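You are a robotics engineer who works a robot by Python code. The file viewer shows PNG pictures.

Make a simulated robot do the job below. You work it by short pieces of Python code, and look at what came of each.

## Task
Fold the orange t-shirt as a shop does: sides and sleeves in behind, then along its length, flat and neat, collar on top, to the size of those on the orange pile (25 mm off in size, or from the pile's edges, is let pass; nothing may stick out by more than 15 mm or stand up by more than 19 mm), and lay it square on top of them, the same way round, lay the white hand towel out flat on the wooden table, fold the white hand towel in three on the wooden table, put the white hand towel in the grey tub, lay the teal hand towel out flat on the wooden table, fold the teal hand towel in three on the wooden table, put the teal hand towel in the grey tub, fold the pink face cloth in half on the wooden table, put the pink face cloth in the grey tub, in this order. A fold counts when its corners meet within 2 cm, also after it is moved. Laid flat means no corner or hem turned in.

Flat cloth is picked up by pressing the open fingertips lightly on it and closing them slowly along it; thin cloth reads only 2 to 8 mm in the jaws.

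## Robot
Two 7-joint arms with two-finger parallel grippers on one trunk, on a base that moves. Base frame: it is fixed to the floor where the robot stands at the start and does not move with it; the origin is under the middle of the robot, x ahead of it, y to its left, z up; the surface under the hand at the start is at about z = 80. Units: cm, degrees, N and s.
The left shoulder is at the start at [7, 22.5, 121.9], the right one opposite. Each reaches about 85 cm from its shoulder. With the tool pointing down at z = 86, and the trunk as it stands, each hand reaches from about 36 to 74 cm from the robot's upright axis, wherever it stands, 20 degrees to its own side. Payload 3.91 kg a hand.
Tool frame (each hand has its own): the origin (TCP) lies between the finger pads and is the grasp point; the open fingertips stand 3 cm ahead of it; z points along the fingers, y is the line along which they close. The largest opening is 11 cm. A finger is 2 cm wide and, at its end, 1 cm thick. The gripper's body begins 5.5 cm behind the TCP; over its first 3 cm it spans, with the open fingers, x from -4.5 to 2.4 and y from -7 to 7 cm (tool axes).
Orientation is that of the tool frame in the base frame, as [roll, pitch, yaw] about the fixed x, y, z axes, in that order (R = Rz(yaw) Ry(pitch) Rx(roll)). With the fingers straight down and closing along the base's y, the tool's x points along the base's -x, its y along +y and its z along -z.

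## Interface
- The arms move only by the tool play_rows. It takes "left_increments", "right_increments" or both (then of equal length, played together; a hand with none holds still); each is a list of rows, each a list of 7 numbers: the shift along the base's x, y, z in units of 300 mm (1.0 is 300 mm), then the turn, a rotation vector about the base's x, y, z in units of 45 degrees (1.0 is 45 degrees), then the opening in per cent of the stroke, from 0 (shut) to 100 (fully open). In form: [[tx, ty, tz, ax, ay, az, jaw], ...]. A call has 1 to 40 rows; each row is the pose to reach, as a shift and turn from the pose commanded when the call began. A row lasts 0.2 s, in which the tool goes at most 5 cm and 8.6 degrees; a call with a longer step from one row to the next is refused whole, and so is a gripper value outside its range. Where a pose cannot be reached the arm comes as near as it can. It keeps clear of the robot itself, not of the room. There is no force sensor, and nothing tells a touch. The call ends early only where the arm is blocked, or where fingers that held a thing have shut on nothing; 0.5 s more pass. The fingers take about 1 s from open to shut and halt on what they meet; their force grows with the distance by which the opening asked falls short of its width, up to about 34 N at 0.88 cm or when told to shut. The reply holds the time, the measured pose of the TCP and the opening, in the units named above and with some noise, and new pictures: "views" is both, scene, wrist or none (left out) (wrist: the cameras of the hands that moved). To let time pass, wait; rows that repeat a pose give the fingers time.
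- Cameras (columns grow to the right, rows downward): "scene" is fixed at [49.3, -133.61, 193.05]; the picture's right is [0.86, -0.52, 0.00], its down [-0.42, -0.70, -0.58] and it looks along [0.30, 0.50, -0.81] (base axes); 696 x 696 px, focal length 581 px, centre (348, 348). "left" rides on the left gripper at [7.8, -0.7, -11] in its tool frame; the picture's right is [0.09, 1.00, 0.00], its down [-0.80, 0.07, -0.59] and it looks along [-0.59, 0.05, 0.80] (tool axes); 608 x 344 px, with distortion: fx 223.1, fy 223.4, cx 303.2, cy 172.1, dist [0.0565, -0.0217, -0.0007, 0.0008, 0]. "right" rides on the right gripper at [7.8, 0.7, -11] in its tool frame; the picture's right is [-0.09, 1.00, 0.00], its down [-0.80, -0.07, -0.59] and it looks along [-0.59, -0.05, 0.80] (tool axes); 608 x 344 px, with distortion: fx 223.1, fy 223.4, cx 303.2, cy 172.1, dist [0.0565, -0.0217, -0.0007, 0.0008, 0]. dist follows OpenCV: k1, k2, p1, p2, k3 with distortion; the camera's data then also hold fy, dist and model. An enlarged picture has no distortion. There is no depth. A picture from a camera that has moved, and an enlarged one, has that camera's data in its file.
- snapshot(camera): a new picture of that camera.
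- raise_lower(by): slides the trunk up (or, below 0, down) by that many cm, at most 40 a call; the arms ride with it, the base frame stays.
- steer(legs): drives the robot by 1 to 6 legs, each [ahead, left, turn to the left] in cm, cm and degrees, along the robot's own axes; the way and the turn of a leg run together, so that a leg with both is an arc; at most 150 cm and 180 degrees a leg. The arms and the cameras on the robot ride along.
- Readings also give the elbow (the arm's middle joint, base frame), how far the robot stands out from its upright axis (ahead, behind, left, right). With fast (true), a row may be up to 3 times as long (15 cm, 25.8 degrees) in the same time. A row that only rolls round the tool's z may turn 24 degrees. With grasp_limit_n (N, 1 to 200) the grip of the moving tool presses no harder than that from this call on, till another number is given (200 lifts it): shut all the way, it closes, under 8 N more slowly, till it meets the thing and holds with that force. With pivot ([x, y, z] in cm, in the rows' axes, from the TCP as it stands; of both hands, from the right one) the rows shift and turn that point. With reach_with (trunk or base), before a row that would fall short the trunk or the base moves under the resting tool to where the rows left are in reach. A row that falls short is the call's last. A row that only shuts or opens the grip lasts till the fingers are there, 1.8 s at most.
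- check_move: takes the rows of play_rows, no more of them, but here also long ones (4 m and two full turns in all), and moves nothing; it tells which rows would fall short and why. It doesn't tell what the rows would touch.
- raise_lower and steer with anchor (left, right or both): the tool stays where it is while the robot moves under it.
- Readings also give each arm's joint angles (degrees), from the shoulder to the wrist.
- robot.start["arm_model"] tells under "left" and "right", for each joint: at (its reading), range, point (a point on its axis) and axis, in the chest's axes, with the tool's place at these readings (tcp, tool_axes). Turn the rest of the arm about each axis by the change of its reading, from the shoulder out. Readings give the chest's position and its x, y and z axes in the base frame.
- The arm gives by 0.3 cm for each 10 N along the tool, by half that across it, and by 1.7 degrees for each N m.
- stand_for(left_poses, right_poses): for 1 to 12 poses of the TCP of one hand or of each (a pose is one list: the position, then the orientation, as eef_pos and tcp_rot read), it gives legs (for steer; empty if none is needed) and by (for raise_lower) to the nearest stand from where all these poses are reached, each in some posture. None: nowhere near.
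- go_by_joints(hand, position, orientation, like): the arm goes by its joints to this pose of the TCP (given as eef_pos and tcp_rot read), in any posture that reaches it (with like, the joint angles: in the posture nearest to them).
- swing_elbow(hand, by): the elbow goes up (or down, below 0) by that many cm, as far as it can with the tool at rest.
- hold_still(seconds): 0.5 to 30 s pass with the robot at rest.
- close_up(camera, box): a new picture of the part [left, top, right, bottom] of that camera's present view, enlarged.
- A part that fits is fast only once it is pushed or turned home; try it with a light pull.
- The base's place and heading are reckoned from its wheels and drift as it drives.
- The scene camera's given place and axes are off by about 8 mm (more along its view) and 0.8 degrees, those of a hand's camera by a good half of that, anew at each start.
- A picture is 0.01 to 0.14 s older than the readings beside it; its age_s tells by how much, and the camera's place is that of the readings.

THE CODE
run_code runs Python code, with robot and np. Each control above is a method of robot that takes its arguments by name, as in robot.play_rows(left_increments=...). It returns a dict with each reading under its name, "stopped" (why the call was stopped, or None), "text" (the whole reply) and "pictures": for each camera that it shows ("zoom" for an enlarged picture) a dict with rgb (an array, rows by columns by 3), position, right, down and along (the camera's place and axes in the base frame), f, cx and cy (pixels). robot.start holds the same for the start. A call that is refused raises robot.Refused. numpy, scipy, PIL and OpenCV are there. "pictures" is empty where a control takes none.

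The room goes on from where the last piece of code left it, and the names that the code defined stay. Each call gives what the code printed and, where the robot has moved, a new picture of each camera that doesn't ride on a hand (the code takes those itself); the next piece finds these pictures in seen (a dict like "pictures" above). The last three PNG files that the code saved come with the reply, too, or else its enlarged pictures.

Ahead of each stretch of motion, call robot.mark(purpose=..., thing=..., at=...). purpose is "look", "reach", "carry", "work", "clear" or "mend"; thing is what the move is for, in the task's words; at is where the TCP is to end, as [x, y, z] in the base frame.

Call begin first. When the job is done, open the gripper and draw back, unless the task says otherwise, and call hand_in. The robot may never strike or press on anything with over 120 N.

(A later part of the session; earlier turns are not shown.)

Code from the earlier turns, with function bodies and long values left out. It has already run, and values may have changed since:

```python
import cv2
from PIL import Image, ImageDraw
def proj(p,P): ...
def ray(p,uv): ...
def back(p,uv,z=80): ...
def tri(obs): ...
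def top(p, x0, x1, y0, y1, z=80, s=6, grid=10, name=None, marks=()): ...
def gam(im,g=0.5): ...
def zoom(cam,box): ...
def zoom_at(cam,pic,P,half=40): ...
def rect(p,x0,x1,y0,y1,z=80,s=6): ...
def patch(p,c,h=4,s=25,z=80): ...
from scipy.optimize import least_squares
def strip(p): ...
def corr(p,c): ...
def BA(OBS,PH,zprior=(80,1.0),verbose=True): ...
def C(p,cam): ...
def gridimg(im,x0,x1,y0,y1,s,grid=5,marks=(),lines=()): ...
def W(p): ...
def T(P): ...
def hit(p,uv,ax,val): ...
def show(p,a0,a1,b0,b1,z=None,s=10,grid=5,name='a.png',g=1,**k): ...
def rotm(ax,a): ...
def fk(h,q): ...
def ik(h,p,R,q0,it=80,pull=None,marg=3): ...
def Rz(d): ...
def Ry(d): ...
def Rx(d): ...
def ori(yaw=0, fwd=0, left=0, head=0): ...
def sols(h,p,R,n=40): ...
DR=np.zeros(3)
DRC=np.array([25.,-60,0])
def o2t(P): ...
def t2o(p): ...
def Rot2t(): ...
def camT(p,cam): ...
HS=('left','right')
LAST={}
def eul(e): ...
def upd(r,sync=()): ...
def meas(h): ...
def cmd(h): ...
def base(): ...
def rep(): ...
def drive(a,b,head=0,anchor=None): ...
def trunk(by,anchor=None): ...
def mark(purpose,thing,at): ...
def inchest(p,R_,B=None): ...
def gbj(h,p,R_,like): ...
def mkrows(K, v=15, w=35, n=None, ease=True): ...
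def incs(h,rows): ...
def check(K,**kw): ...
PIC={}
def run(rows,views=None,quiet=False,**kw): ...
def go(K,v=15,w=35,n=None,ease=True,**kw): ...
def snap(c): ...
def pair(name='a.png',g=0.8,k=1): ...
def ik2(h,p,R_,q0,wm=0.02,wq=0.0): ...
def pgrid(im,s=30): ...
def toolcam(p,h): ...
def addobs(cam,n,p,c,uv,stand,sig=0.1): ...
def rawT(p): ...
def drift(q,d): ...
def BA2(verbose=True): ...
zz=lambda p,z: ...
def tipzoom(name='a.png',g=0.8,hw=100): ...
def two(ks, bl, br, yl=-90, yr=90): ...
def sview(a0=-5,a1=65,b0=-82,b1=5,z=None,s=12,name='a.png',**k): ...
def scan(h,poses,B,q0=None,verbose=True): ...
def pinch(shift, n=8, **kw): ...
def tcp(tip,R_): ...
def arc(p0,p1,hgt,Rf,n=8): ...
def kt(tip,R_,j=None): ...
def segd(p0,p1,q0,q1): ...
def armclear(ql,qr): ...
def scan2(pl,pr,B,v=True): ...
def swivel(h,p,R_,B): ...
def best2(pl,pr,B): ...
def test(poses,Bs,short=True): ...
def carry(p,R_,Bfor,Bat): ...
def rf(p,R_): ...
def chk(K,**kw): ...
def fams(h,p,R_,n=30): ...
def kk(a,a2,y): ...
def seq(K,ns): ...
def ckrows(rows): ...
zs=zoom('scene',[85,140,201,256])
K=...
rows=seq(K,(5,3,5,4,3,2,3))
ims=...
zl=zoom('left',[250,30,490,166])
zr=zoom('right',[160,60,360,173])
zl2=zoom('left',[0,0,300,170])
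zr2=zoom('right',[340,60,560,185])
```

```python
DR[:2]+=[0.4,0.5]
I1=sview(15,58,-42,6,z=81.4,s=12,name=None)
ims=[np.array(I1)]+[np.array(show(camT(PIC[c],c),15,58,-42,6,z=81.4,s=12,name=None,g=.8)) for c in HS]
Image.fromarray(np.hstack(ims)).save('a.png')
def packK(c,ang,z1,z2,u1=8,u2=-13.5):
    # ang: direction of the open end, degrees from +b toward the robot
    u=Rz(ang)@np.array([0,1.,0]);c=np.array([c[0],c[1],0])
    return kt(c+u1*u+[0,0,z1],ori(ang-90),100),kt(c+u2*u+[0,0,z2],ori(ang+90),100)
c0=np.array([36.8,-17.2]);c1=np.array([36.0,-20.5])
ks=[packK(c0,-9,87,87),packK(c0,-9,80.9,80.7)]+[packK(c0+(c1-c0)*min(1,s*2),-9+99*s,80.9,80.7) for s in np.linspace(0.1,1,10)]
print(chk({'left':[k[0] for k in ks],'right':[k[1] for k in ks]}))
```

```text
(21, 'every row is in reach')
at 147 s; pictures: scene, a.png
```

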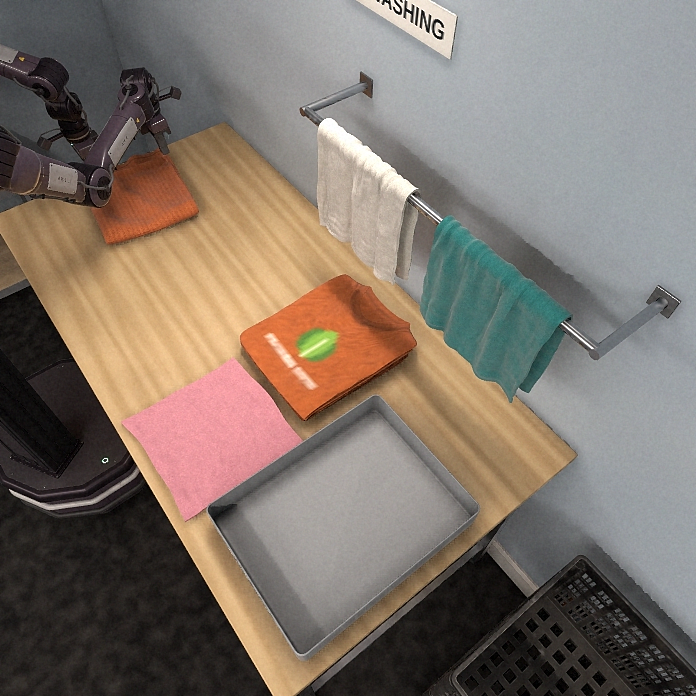

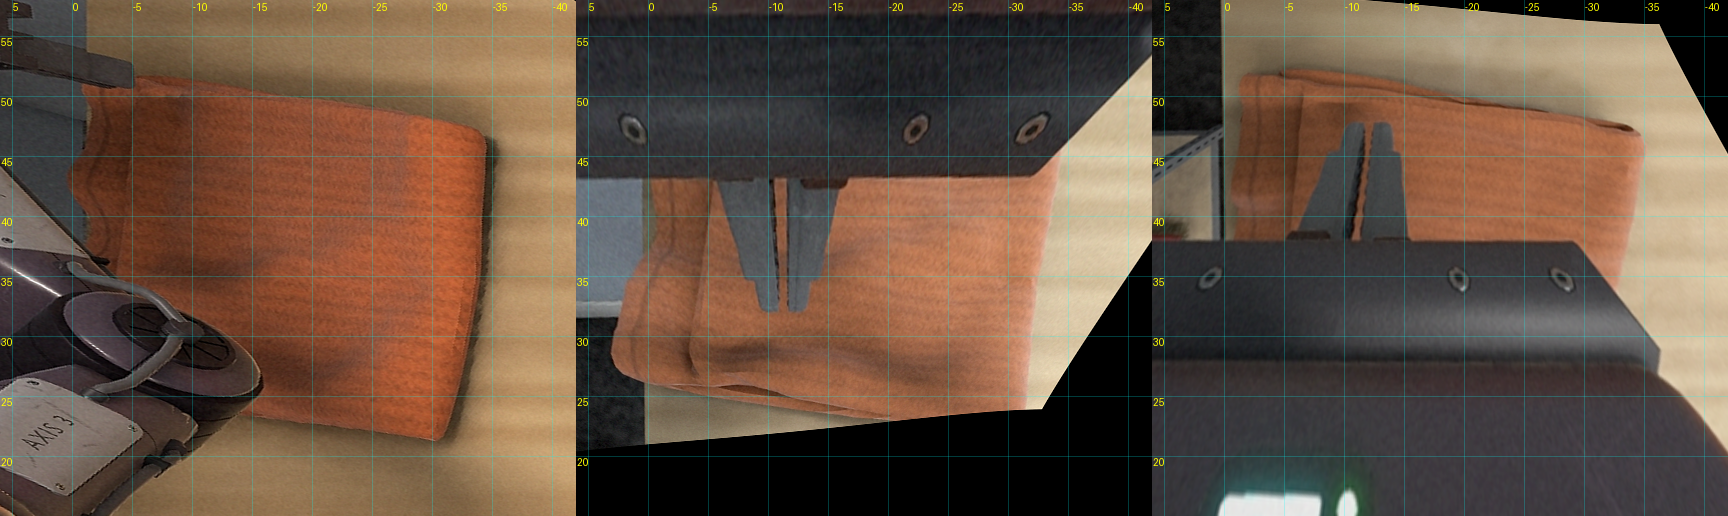

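```python
c0=np.array([36.85,-15.9]);c1=np.array([36.0,-20.5]);A0=-9.2
ks=[packK(c0,A0,87,87,u2=-14.2),packK(c0,A0,83.5,83.5,u2=-14.2)]
mark('reach','orange t-shirt',ks[1][0][0])
K={'left':[k[0] for k in ks],'right':[k[1] for k in ks]}
r=check(K,v=15,w=38)
r=go(K,v=15,w=38,quiet=True)
k=packK(c0,A0,80.95,80.8,u2=-14.2)
r=go({'left':[k[0]],'right':[k[1]]},v=4)
pair('b.png')
z=zoom('scene',[60,130,230,280]);Image.fromarray(gam(z['rgb'],.8)).save('c.png')
```

```text
check 17 every row is in reach
t 153.1 stopped None base [-12.  -35.   32.1 127.8]
  left [38.14 -7.98 84.07] err [0.01 0.03 0.12] 0.2 z [-0. -0. -1.] x [ 0.16  0.99 -0.  ] w 10.98 q [  80  -18 -132   31  -60   27   19] el [ 11.  -7. 122.]
  right [ 34.49 -29.78  84.02] err [-0.09  0.14  0.22] 0.2 z [-0. -0. -1.] x [-0.16 -0.99  0.  ] w 10.98 q [  -4    4   -9  106   16 -102  -56] el [  6. -52.  98.]
at 153 s; pictures: scene, b.png, c.png
```

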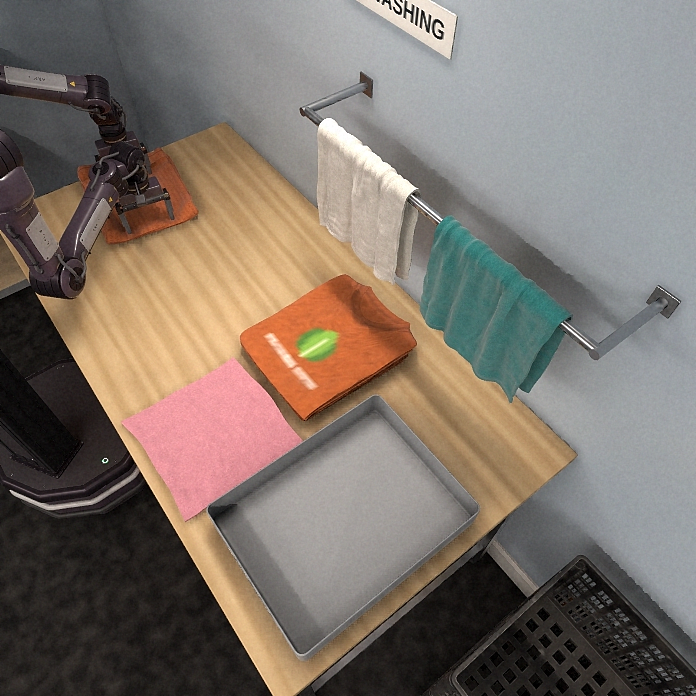

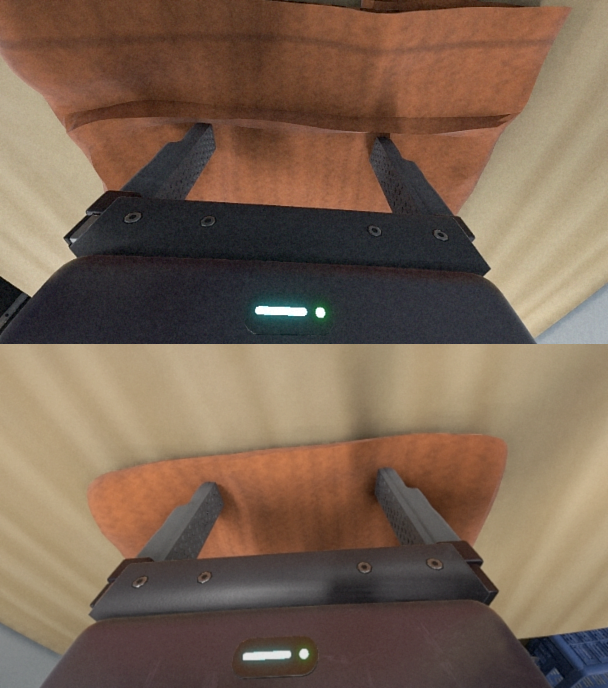

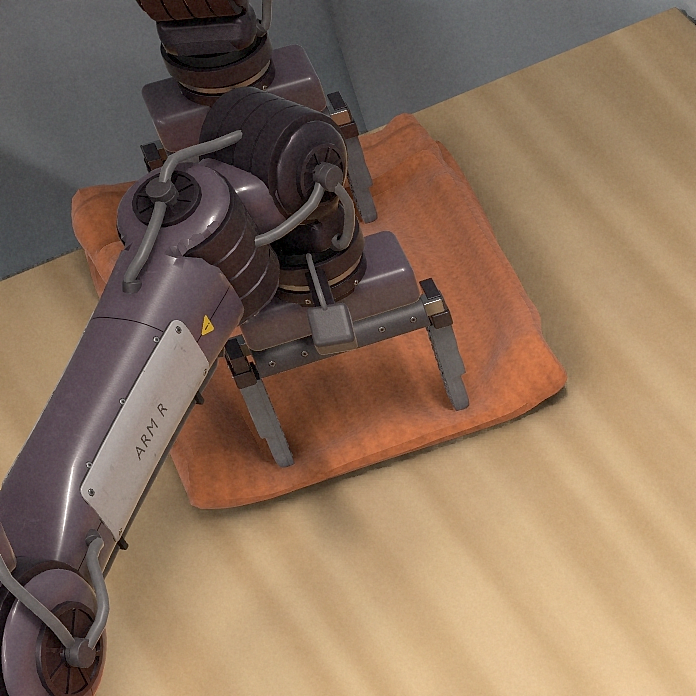

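```python
N=26;ss=np.cumsum(np.r_[0.3,0.7,np.ones(N-4),0.7,0.3]);ss/=ss[-1]
ks=[packK(c0+(c1-c0)*min(1,s*2),A0+(90-A0)*s,80.87,80.82,u2=-14.2) for s in ss]
rows={'left':[k[0] for k in ks],'right':[k[1] for k in ks]}
if ckrows(rows):
    mark('work','orange t-shirt',ks[-1][0][0])
    r=run(rows)
    pair('b.png')
    sview(12,60,-45,2,z=81.4)
```

```text
26 every row is in reach
t 158.7 stopped None base [-12.  -35.   32.1 127.8]
  left [ 27.92 -20.42  84.05] err [-0.08  0.08  0.18] 0.4 z [ 0.    0.01 -1.  ] x [-1.  0. -0.] w 10.98 q [  73   -6 -102   69  -74  -13  132] el [  8.  -1. 119.]
  right [ 50.18 -20.45  84.01] err [-0.02  0.05  0.19] 0.2 z [-0. -0. -1.] x [ 1. -0.  0.] w 10.98 q [  32    0    3   60  -27  -93 -123] el [ 21. -41. 104.]
at 159 s; pictures: scene, b.png, a.png
```

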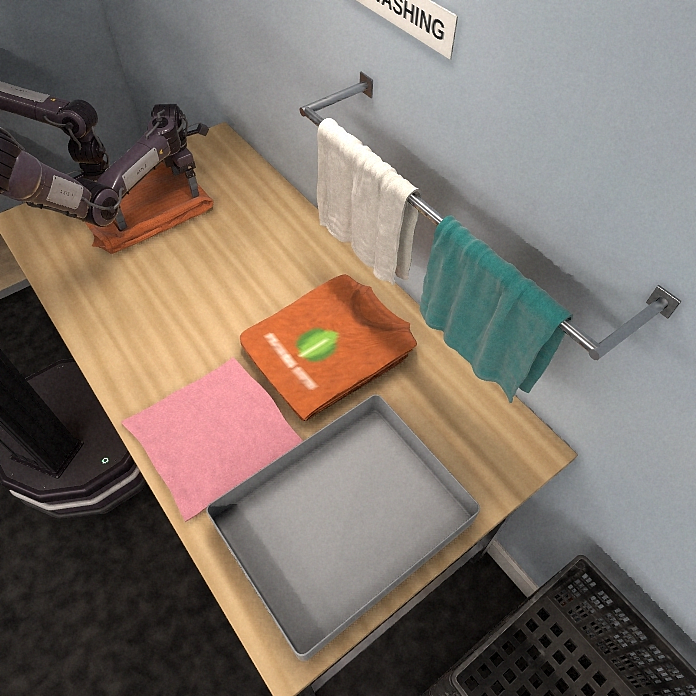

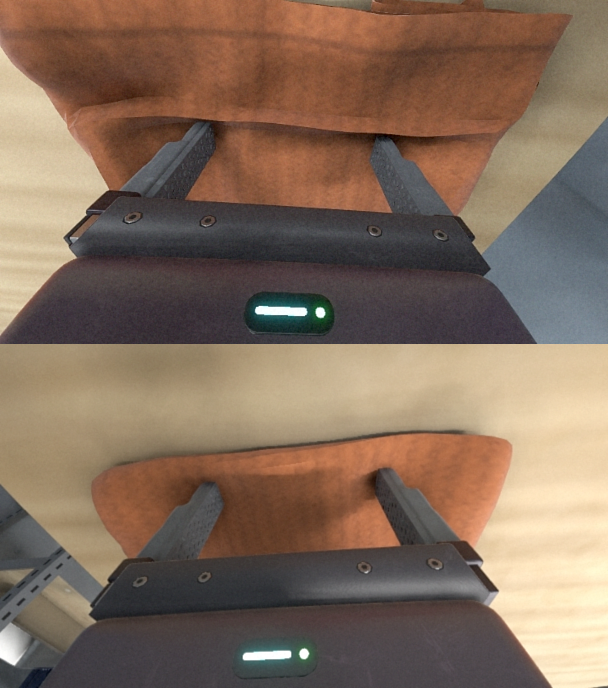

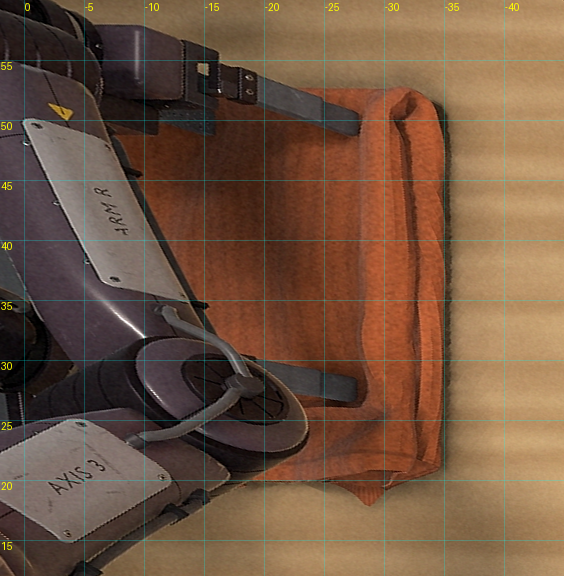

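```python
z=zoom('scene',[80,140,230,280]);Image.fromarray(gam(z['rgb'],.8)).save('c.png')
mark('work','orange t-shirt',(2.8,-50,84))
B=base();r=drive(B[0]-25,B[1]-29.5,B[2])
pair('b.png')
sview(-12,35,-72,-28,z=81.2,s=16)
```

```text
t 175.0 stopped None base [-37.4 -63.7  32.1 127.8]
  left [  3.24 -49.62  84.01] err [0. 0. 0.] 0.0 z [ 0.    0.01 -1.  ] x [-1.  0. -0.] w 10.98 q [  72   -6 -102   69  -74  -13  132] el [-17. -30. 118.]
  right [ 25.55 -49.46  84.06] err [0. 0. 0.] 0.0 z [ 0.  0. -1.] x [1. 0. 0.] w 10.98 q [  33    0    3   60  -27  -93 -123] el [ -4. -70. 104.]
at 176 s; pictures: scene, c.png, b.png, a.png
```

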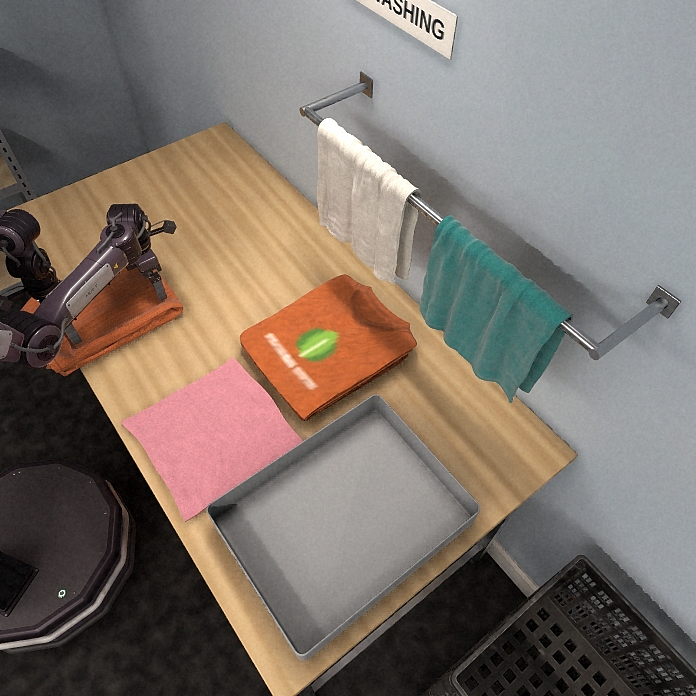

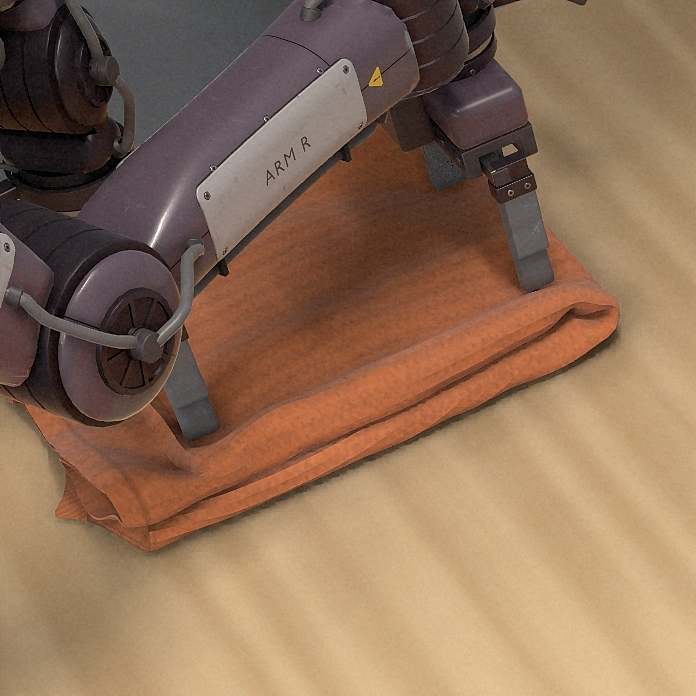

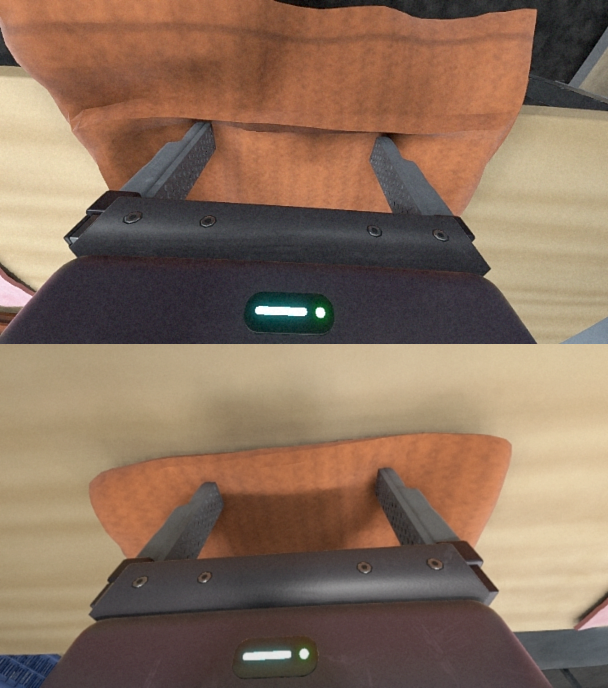

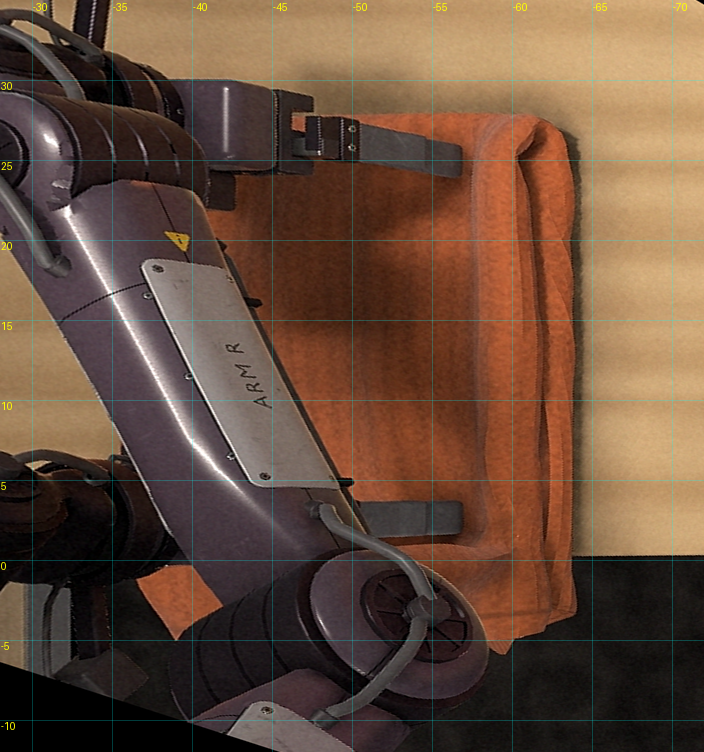

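```python
pl,Rl=cmd('left');pr,Rr=cmd('right')
pl=pl+[0,0,-0.1];pr=pr+[0,0,-0.1]
d=np.array([-1.0,0,0])
rows=seq({'left':[(pl+d,),(pl+d+[0,0,4],),(pl+d+[0,1,13],ori(0,fwd=4),70)],'right':[(pr+d,),(pr+d+[0,0,4],),(pr+d+[-2,-2,13],ori(165,fwd=10),70)]},(3,3,4))
if ckrows(rows):
    mark('clear','orange t-shirt',pl+d+[0,1,13])
    r=run(rows)
    pair('b.png')
    sview(-12,35,-72,-28,z=81.2,s=16)
    z=zoom('scene',[20,240,200,420]);Image.fromarray(gam(z['rgb'],.8)).save('c.png')
```

```text
10 every row is in reach
t 179.4 stopped None base [-37.4 -63.7  32.1 127.8]
  left [  2.34 -48.7   96.85] err [ 0.1  -0.07 -0.06] 0.2 z [ 0.07 -0.   -1.  ] x [-1.    0.   -0.07] w 7.72 q [  97    0 -106   92  -72    3  150] el [-17. -27. 131.]
  right [ 22.53 -51.53  96.95] err [-0.02 -0.08 -0.01] 0.2 z [ 0.17 -0.   -0.98] x [ 0.95 -0.26  0.17] w 7.65 q [  25   -2    1   93  -24 -110 -112] el [ -7. -71. 101.]
at 179 s; pictures: scene, b.png, a.png, c.png
```

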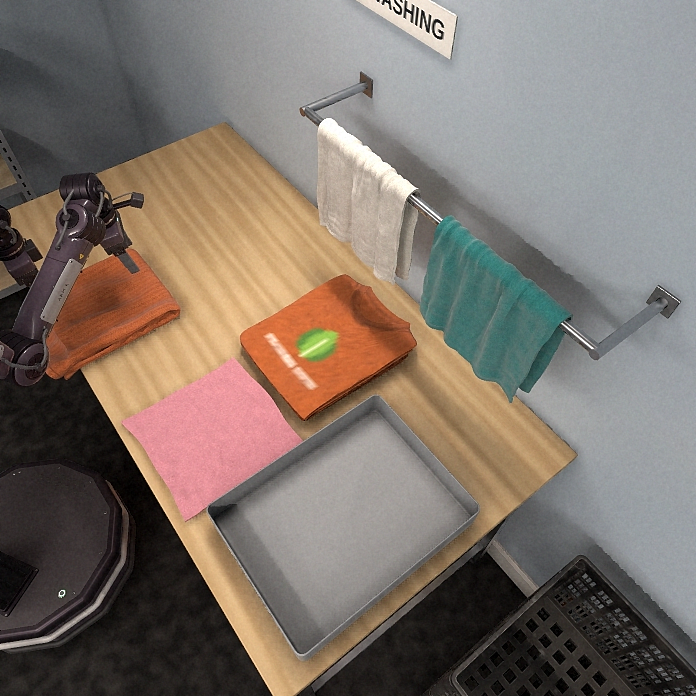

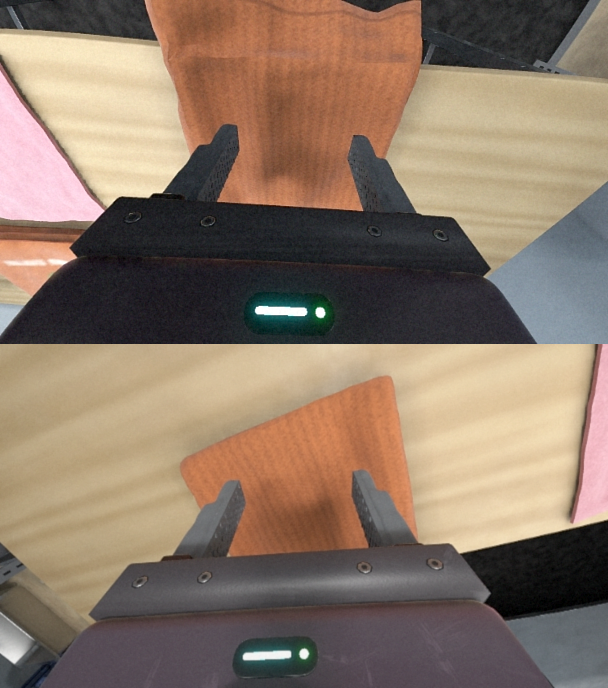

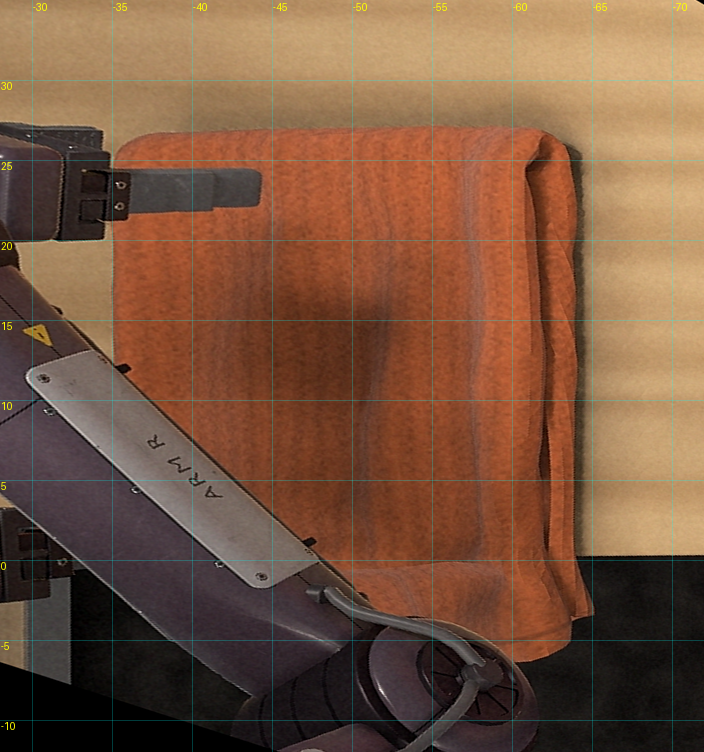

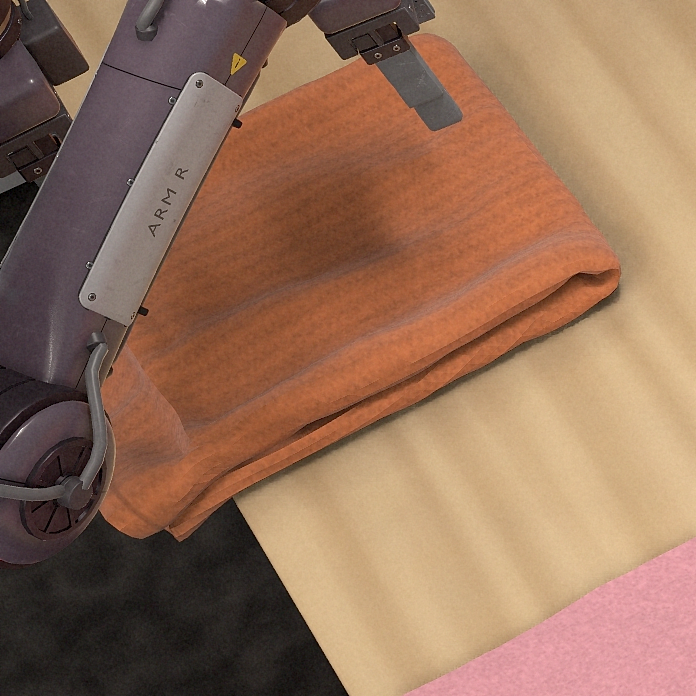

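```python
ims=[np.array(show(camT(PIC[c],c),-10,32,-90,-30,z=z,s=10,name=None,g=.8)) for c,z in (('left',80.2),('right',80.2))]
Image.fromarray(np.hstack(ims)).save('c.png')
mark('reach','orange t-shirt',(-12,-40,84))
r=drive(-62,-50.3,0)
B=(-62,-50.3,0,127.8)
for H in (127.8,120):
    print(H)
    scan2([((-13,-39.8,92),ori(-90,70)),((-12,-39.8,82),ori(-90,80)),((-3.5,-39.8,81),ori(-90,85)),((5,-39.8,97),ori(-90,60)),((12,-39.8,110),ori(-90,40))],[((-13,-60.8,92),ori(90,70)),((-12,-60.8,82),ori(90,80)),((-3.5,-60.8,81),ori(90,85)),((5,-60.8,97),ori(90,60)),((12,-60.8,110),ori(90,40))],(-62,-50.3,0,H))
```

```text
t 182.0 stopped None base [-61.2 -50.4   0.5 127.8]
  left [-19.83 -58.45  96.85] err [0. 0. 0.] 0.0 z [ 0.06 -0.04 -1.  ] x [-0.85  0.53 -0.07] w 7.72 q [  97    0 -106   92  -72    3  150] el [-25. -30. 131.]
  right [ -4.23 -71.59  96.94] err [0. 0. 0.] 0.0 z [ 0.15 -0.09 -0.98] x [ 0.67 -0.72  0.17] w 7.65 q [  25   -2    1   93  -24 -110 -112] el [-40. -72. 101.]
127.8
  L [  2  29 -57 110  54 -32 -76] 0.0 30 R [ -1  27 -54 110  51 -31 -78] 0.0 33 clear 10.0 elz 101 100
  L [ -1  18 -54  82  51  -4 -66] 0.0 33 R [ -3  17 -50  83  48  -2 -68] 0.0 36 clear 10.0 elz 99 99
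  L [  9   8 -46  62  43   6 -63] 0.0 31 R [  8   7 -43  63  40   8 -65] 0.0 30 clear 9.2 elz 98 98
  L [ 21  10 -33  88  20 -48 -74] 0.0 33 R [ 20   8 -30  88  20 -48 -76] 0.0 31 clear 10.0 elz 101 101
  L [ 49  -3 -17  70  -1 -79 -72] 0.0 20 R [ 49  -3 -16  70   0 -79 -73] 0.0 20 clear 10.0 elz 110 110
120
  L [ 22  37 -75 120  69 -49 -79] 0.0 15 R [ 14  35 -67 121  65 -46 -81] 0.0 19 clear 10.0 elz 97 95
  L [  8  29 -66  98  60 -20 -68] 0.0 24 R [  5  28 -63  99  58 -18 -69] 0.0 26 clear 10.0 elz 93 93
  L [ 14  20 -58  81  50 -12 -62] 0.0 34 R [ 12  19 -55  81  48 -10 -63] 0.0 36 clear 10.0 elz 92 92
  L [ 27  12 -33  95  17 -60 -71] 0.0 35 R [ 26  12 -32  95  17 -60 -72] 0.0 35 clear 10.0 elz 94 94
  L [ 57  -4 -14  70  -1 -87 -74] 0.0 19 R [ 57  -4 -14  70  -1 -87 -75] 0.0 19 clear 10.0 elz 105 105
at 182 s; pictures: scene, c.png
```

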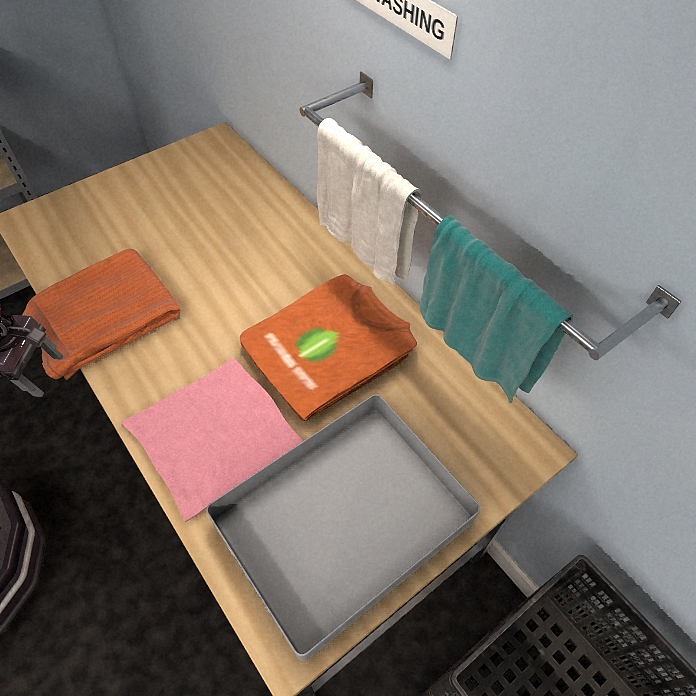

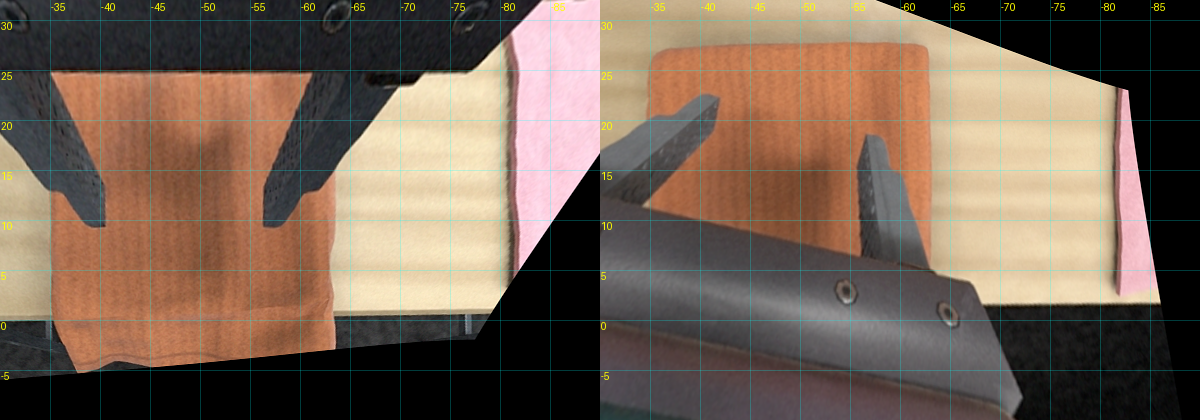

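```python
r=gbj('left',(-17,-39.5,94),ori(-90,65),[-4,16,-42,115,30,-40,-70])
K={'left':[((-16,-39.5,89),ori(-90,75),75),((-13,-39.5,81),ori(-90,85),80)],'right':[((-14,-64,92),ori(100,55),75),((-13,-61,81),ori(90,85),80)]}
K2={h:K[h]+[((-3.5,b,81),ori(y,85),80),((5,b,97),ori(y,60),0),((12,b,110),ori(y,40),0)] for h,b,y in(('left',-39.5,-90),('right',-61,90))}
print(chk(K2))
r=check(K,v=15,w=38)
if 'short' not in r['text']:
    r=go(K,v=15,w=38)
    pair('b.png',k=1.5,g=.7)
```

```text
t 188.4 stopped None base [-61.2 -50.4   0.5 127.7]
  left [-17.04 -39.51  94.01] err [0. 0. 0.] 0.0 z [ 0.91 -0.   -0.42] x [ 0.  1. -0.] w 7.72 q [-15  23 -46 123  51 -32 -92] el [-60. -18. 100.]
  right [ -4.23 -71.53  96.97] err [-0.    0.06  0.03] 0.1 z [ 0.15 -0.1  -0.98] x [ 0.67 -0.72  0.17] w 7.65 q [  25   -2    1   92  -24 -110 -112] el [-40. -72. 101.]
(21, 'every row is in reach')
check 14 every row is in reach
t 191.9 stopped None base [-61.2 -50.4   0.5 127.8]
  left [-12.94 -39.57  81.01] err [ 0.06 -0.07  0.01] 0.4 z [ 1.    0.   -0.09] x [-0.  1.  0.] w 8.7 q [ -7  14 -47  80  48   9 -69] el [-57. -22.  98.]
  right [-13.03 -61.03  81.03] err [-0.03 -0.03  0.03] 0.1 z [ 1.   -0.   -0.09] x [-0. -1. -0.] w 8.87 q [  7  21 -72  76  66  -6 -55] el [-50. -82.  99.]
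at 192 s; pictures: scene, b.png
```

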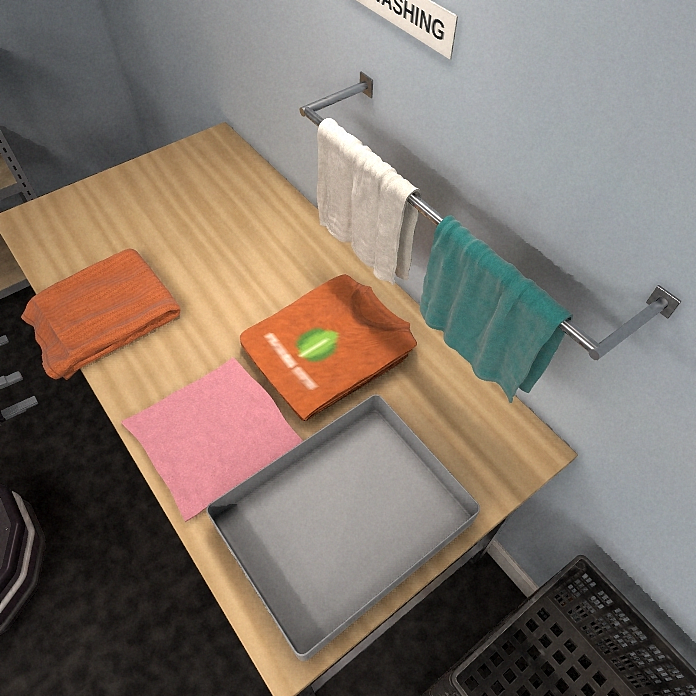

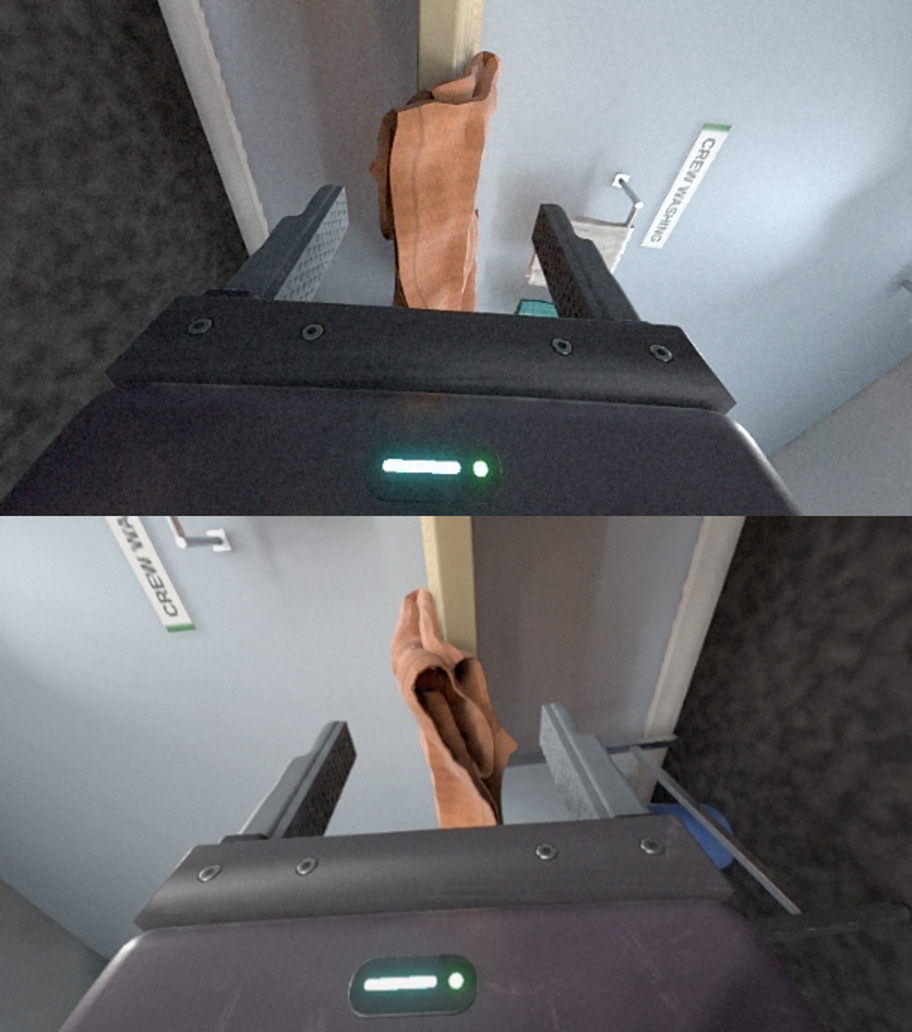

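```python
def vplane(p,a,b0,b1,z0,z1,s=20,g=.7,grid=2):
    bs=b1-(np.arange(int(round((b1-b0)*s)))+.5)/s; zs_=z1-(np.arange(int(round((z1-z0)*s)))+.5)/s
    Zz,Bb=np.meshgrid(zs_,bs,indexing='ij')
    uv=proj(p,np.stack([np.full_like(Zz,a),Bb,Zz],-1)).astype(np.float32)
    return np.array(gridimg(gam(cv2.remap(p['rgb'],uv[...,0]-.5,uv[...,1]-.5,cv2.INTER_CUBIC),g),z0,z1,b0,b1,s,grid))
zl=zoom('left',[130,10,450,210]);zr=zoom('right',[150,20,470,210]);ql=camT(zl,'left');qr=camT(zr,'right')
print(ql['position'],qr['position'])
ims=[np.hstack([vplane(ql,a,-52,-32,73,87,s=28),vplane(qr,a,-68,-48,73,87,s=28)]) for a in (-5,0.2)]
Image.fromarray(np.vstack(ims)).save('a.png')
zs=zoom('scene',[10,240,190,420]);Image.fromarray(gam(zs['rgb'],.8)).save('b.png');qs=camT(zs,'scene')
Image.fromarray(np.vstack([gam(zl['rgb'],.7),gam(zr['rgb'],.7)])).resize((912,1038),Image.BICUBIC).save('c.png')
```

```text
[-23.66400276 -32.08894692  81.77757618] [-23.91425497 -68.67186369  80.7993237 ]
at 192 s; pictures: a.png, b.png, c.png
```

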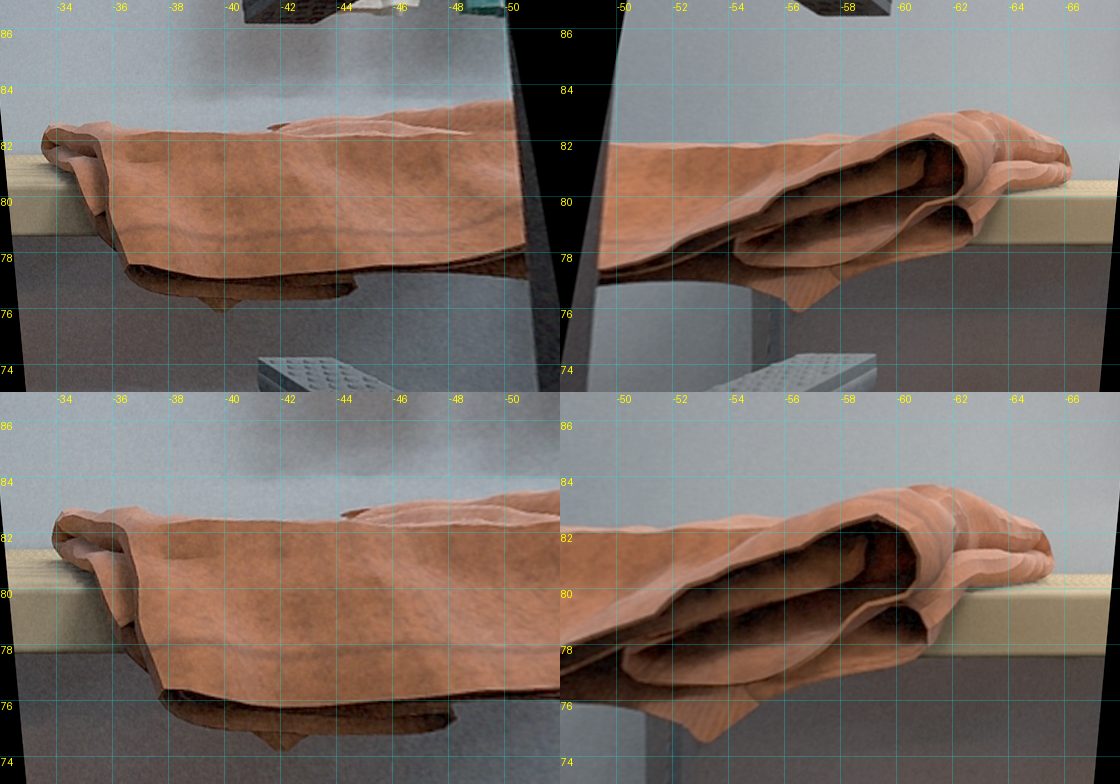

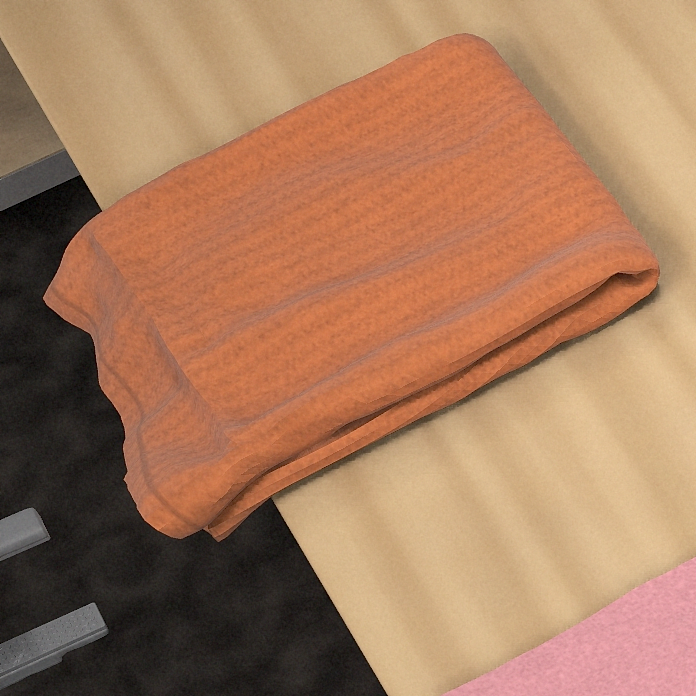

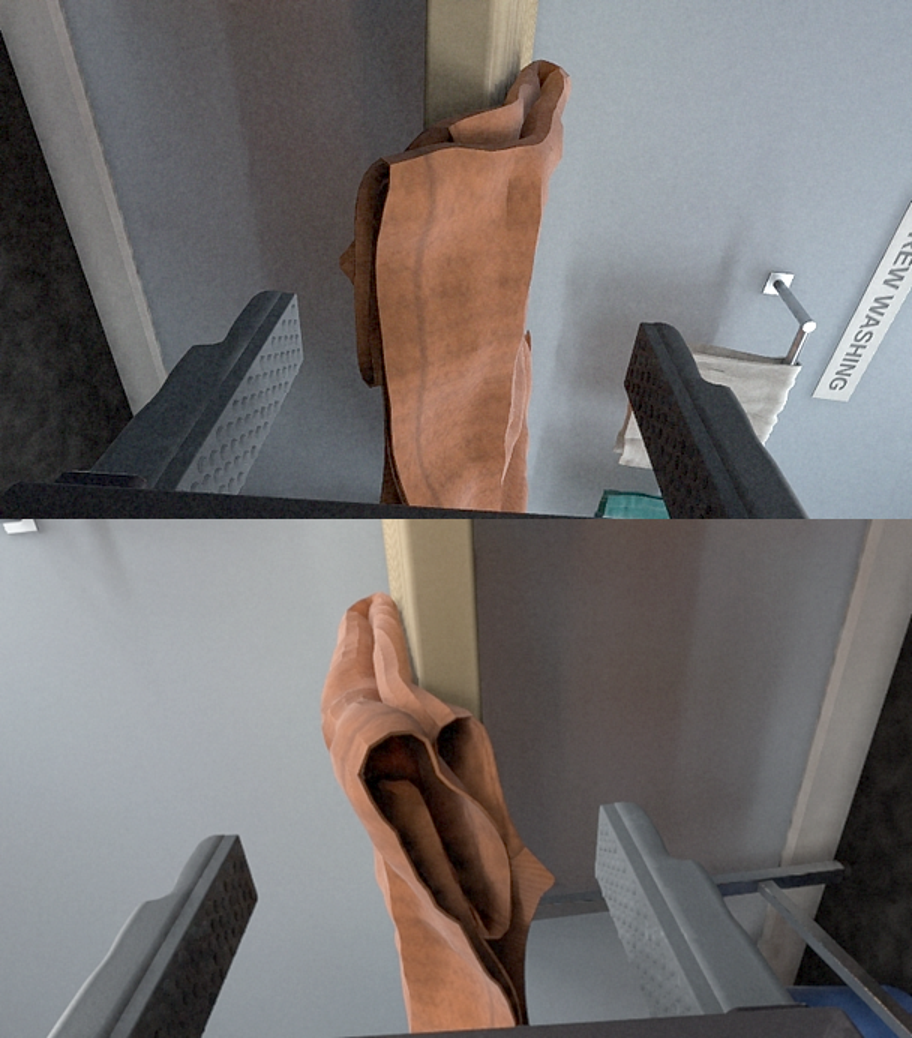

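```python
def tips(h):
    p,R_=meas(h);w=LAST[h+'_grip_width']/2
    return {(sy,sx):p+R_@np.array([0.95*sx,sy*w,3]) for sy in(-1,1) for sx in(-1,1)}
def showtips(zs,hands=HS,name='a.png',g=.8):
    q=camT(zs,'scene');I=Image.fromarray(gam(zs['rgb'],g));D=ImageDraw.Draw(I)
    for h in hands:
        for k,P in tips(h).items():
            u,v=proj(q,P);D.ellipse([u-2,v-2,u+2,v+2],outline=(255,0,0));print(h,k,P.round(1),round(u,1),round(v,1))
    I.save(name);return q
zs2=zoom('scene',[0,320,116,436]);q2=showtips(zs2)
print('L hem corner',tri([(ql,(390/1.5,163/1.5)),(qs,(44,297))]))
print('R shoulder corner',tri([(qr,(470/1.5,(718-519)/1.5)),(qs,(218,541))]))
print('R hem top',tri([(qr,(362/1.5,(765-519)/1.5)),(qs,(150,515))]))
print('collar L',tri([(ql,(341/1.5,262/1.5)),(camT(PIC['left'],'left'),(370/1.5,172/1.5))])[1], hit(ql,(341/1.5,262/1.5),1,-42.3).round(1), hit(qr,(555/1.5,(880-519)/1.5),1,-57.6).round(1))
```

```text
left (-1, -1) [-10.3 -40.5  76.4] 57.6 99.6
left (-1, 1) [-10.4 -38.6  76.4] 42.2 70.0
left (1, -1) [ -9.5 -40.5  85.1] -26.0 -39.4
left (1, 1) [ -9.6 -38.6  85.1] -41.6 -69.7
right (-1, -1) [ -9.7 -60.1  85.2] 140.0 295.5
right (-1, 1) [ -9.7 -62.   85.2] 157.8 330.6
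right (1, -1) [-10.4 -60.1  76.4] 223.9 429.3
right (1, 1) [-10.4 -62.   76.4] 241.2 463.5
L hem corner (array([ -5.68758906, -36.65601125,  77.45013808]), [0.37, 0.37])
R shoulder corner (array([ -3.68291979, -62.44357569,  78.3252687 ]), [0.19, 0.19])
R hem top (array([ -5.80648409, -61.85829653,  82.07599999]), [0.1, 0.1])
collar L [0.0, 0.0] [  0.9 -42.3  74. ] [ -6.6 -57.6  76.3]
at 192 s; pictures: a.png
```

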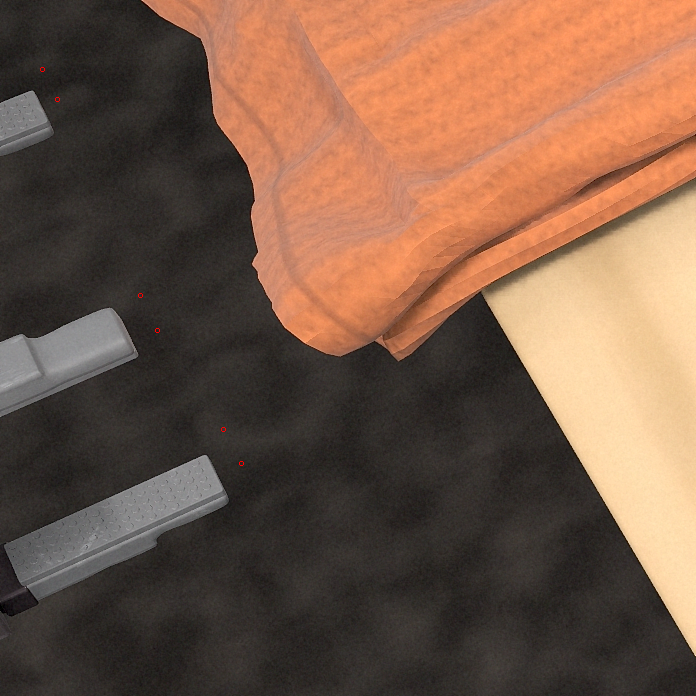

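```python
def fixdrift(pairs,rot=True,apply=True):
    # pairs: (reckoned point, true point)
    A=np.array([p[0][:2] for p in pairs]);Bq=np.array([p[1][:2] for p in pairs]);print((Bq-A).round(2).tolist())
    c=DRC[:2]
    def f(x):
        M=Rz(x[2])[:2,:2];return np.r_[(((A-c)@M.T+c+x[:2])-Bq).ravel()/0.15,x[2]/(0.5 if rot else 1e-4)]
    x=least_squares(f,np.zeros(3)).x;print('drift step',x.round(2))
    if apply:
        DR[:2]=Rz(x[2])[:2,:2]@DR[:2]+x[:2];DR[2]+=x[2];print('DR',DR.round(2))
tl_,tr_=tips('left'),tips('right')
pk=[(tl_[-1,-1],(50,123)),(tl_[-1,1],(34,91)),(tr_[1,-1],(207,455)),(tr_[1,1],(226,492)),(tr_[-1,1],(137,355))]
fixdrift([(P,back(q2,uv,P[2])) for P,uv in pk])
ql=camT(zl,'left');qr=camT(zr,'right')
print('L hem corner',tri([(ql,(390/1.5,163/1.5)),(qs,(44,297))]))
print('R shoulder corner',tri([(qr,(470/1.5,(718-519)/1.5)),(qs,(218,541))]))
print('R hem top',tri([(qr,(362/1.5,(765-519)/1.5)),(qs,(150,515))]))
print('table edge',back(qs,(271,497),79.95).round(2),back(qs,(385,695),79.95).round(2),back(qs,(100,210),79.95).round(2))
for a in(-2,-3,-4): print(a,hit(ql,(450/1.5,128/1.5),0,a).round(1),hit(ql,(341/1.5,262/1.5),0,a).round(1),hit(qr,(555/1.5,(880-519)/1.5),0,a).round(1))
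ims=[np.hstack([vplane(ql,a,-52,-32,73,87,s=28),vplane(qr,a,-68,-48,73,87,s=28)]) for a in (-4.5,0.2)]
Image.fromarray(np.vstack(ims)).save('a.png')
rep()
```

```text
[[-0.63, -1.01], [-0.62, -0.89], [-0.92, -0.75], [-0.91, -0.9], [-0.96, -0.6]]
drift step [-0.87 -1.14 -0.51]
DR [-0.39 -1.51 -0.51]
L hem corner (array([ -5.76857553, -37.37534145,  77.61409521]), [0.03, 0.03])
R shoulder corner (array([ -3.6220445 , -62.82825487,  78.37891845]), [0.07, 0.07])
R hem top (array([ -5.72468634, -62.23562475,  82.25624706]), [0.27, 0.27])
table edge [  0.2  -62.95  79.95] [  0.21 -79.55  79.95] [ -0.13 -34.79  79.95]
-2 [ -2.  -37.   78.9] [ -2.  -42.3  74.7] [ -2.  -55.   74.8]
-3 [ -3.  -36.8  79. ] [ -3.  -41.9  75. ] [ -3.  -55.6  75.1]
-4 [ -4.  -36.6  79.1] [ -4.  -41.5  75.3] [ -4.  -56.3  75.3]
t 191.9 stopped None base [-61.9 -50.8  -0.  127.8]
  left [-13.63 -40.37  81.01] err [ 0.06 -0.07  0.01] 0.4 z [ 1.   -0.01 -0.09] x [0.01 1.   0.  ] w 8.7 q [ -7  14 -47  80  48   9 -69] el [-57. -23.  98.]
  right [-13.91 -61.83  81.03] err [-0.03 -0.03  0.03] 0.1 z [ 1.   -0.01 -0.09] x [-0.01 -1.   -0.  ] w 8.87 q [  7  21 -72  76  66  -6 -55] el [-51. -83.  99.]
at 192 s; pictures: a.png
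```

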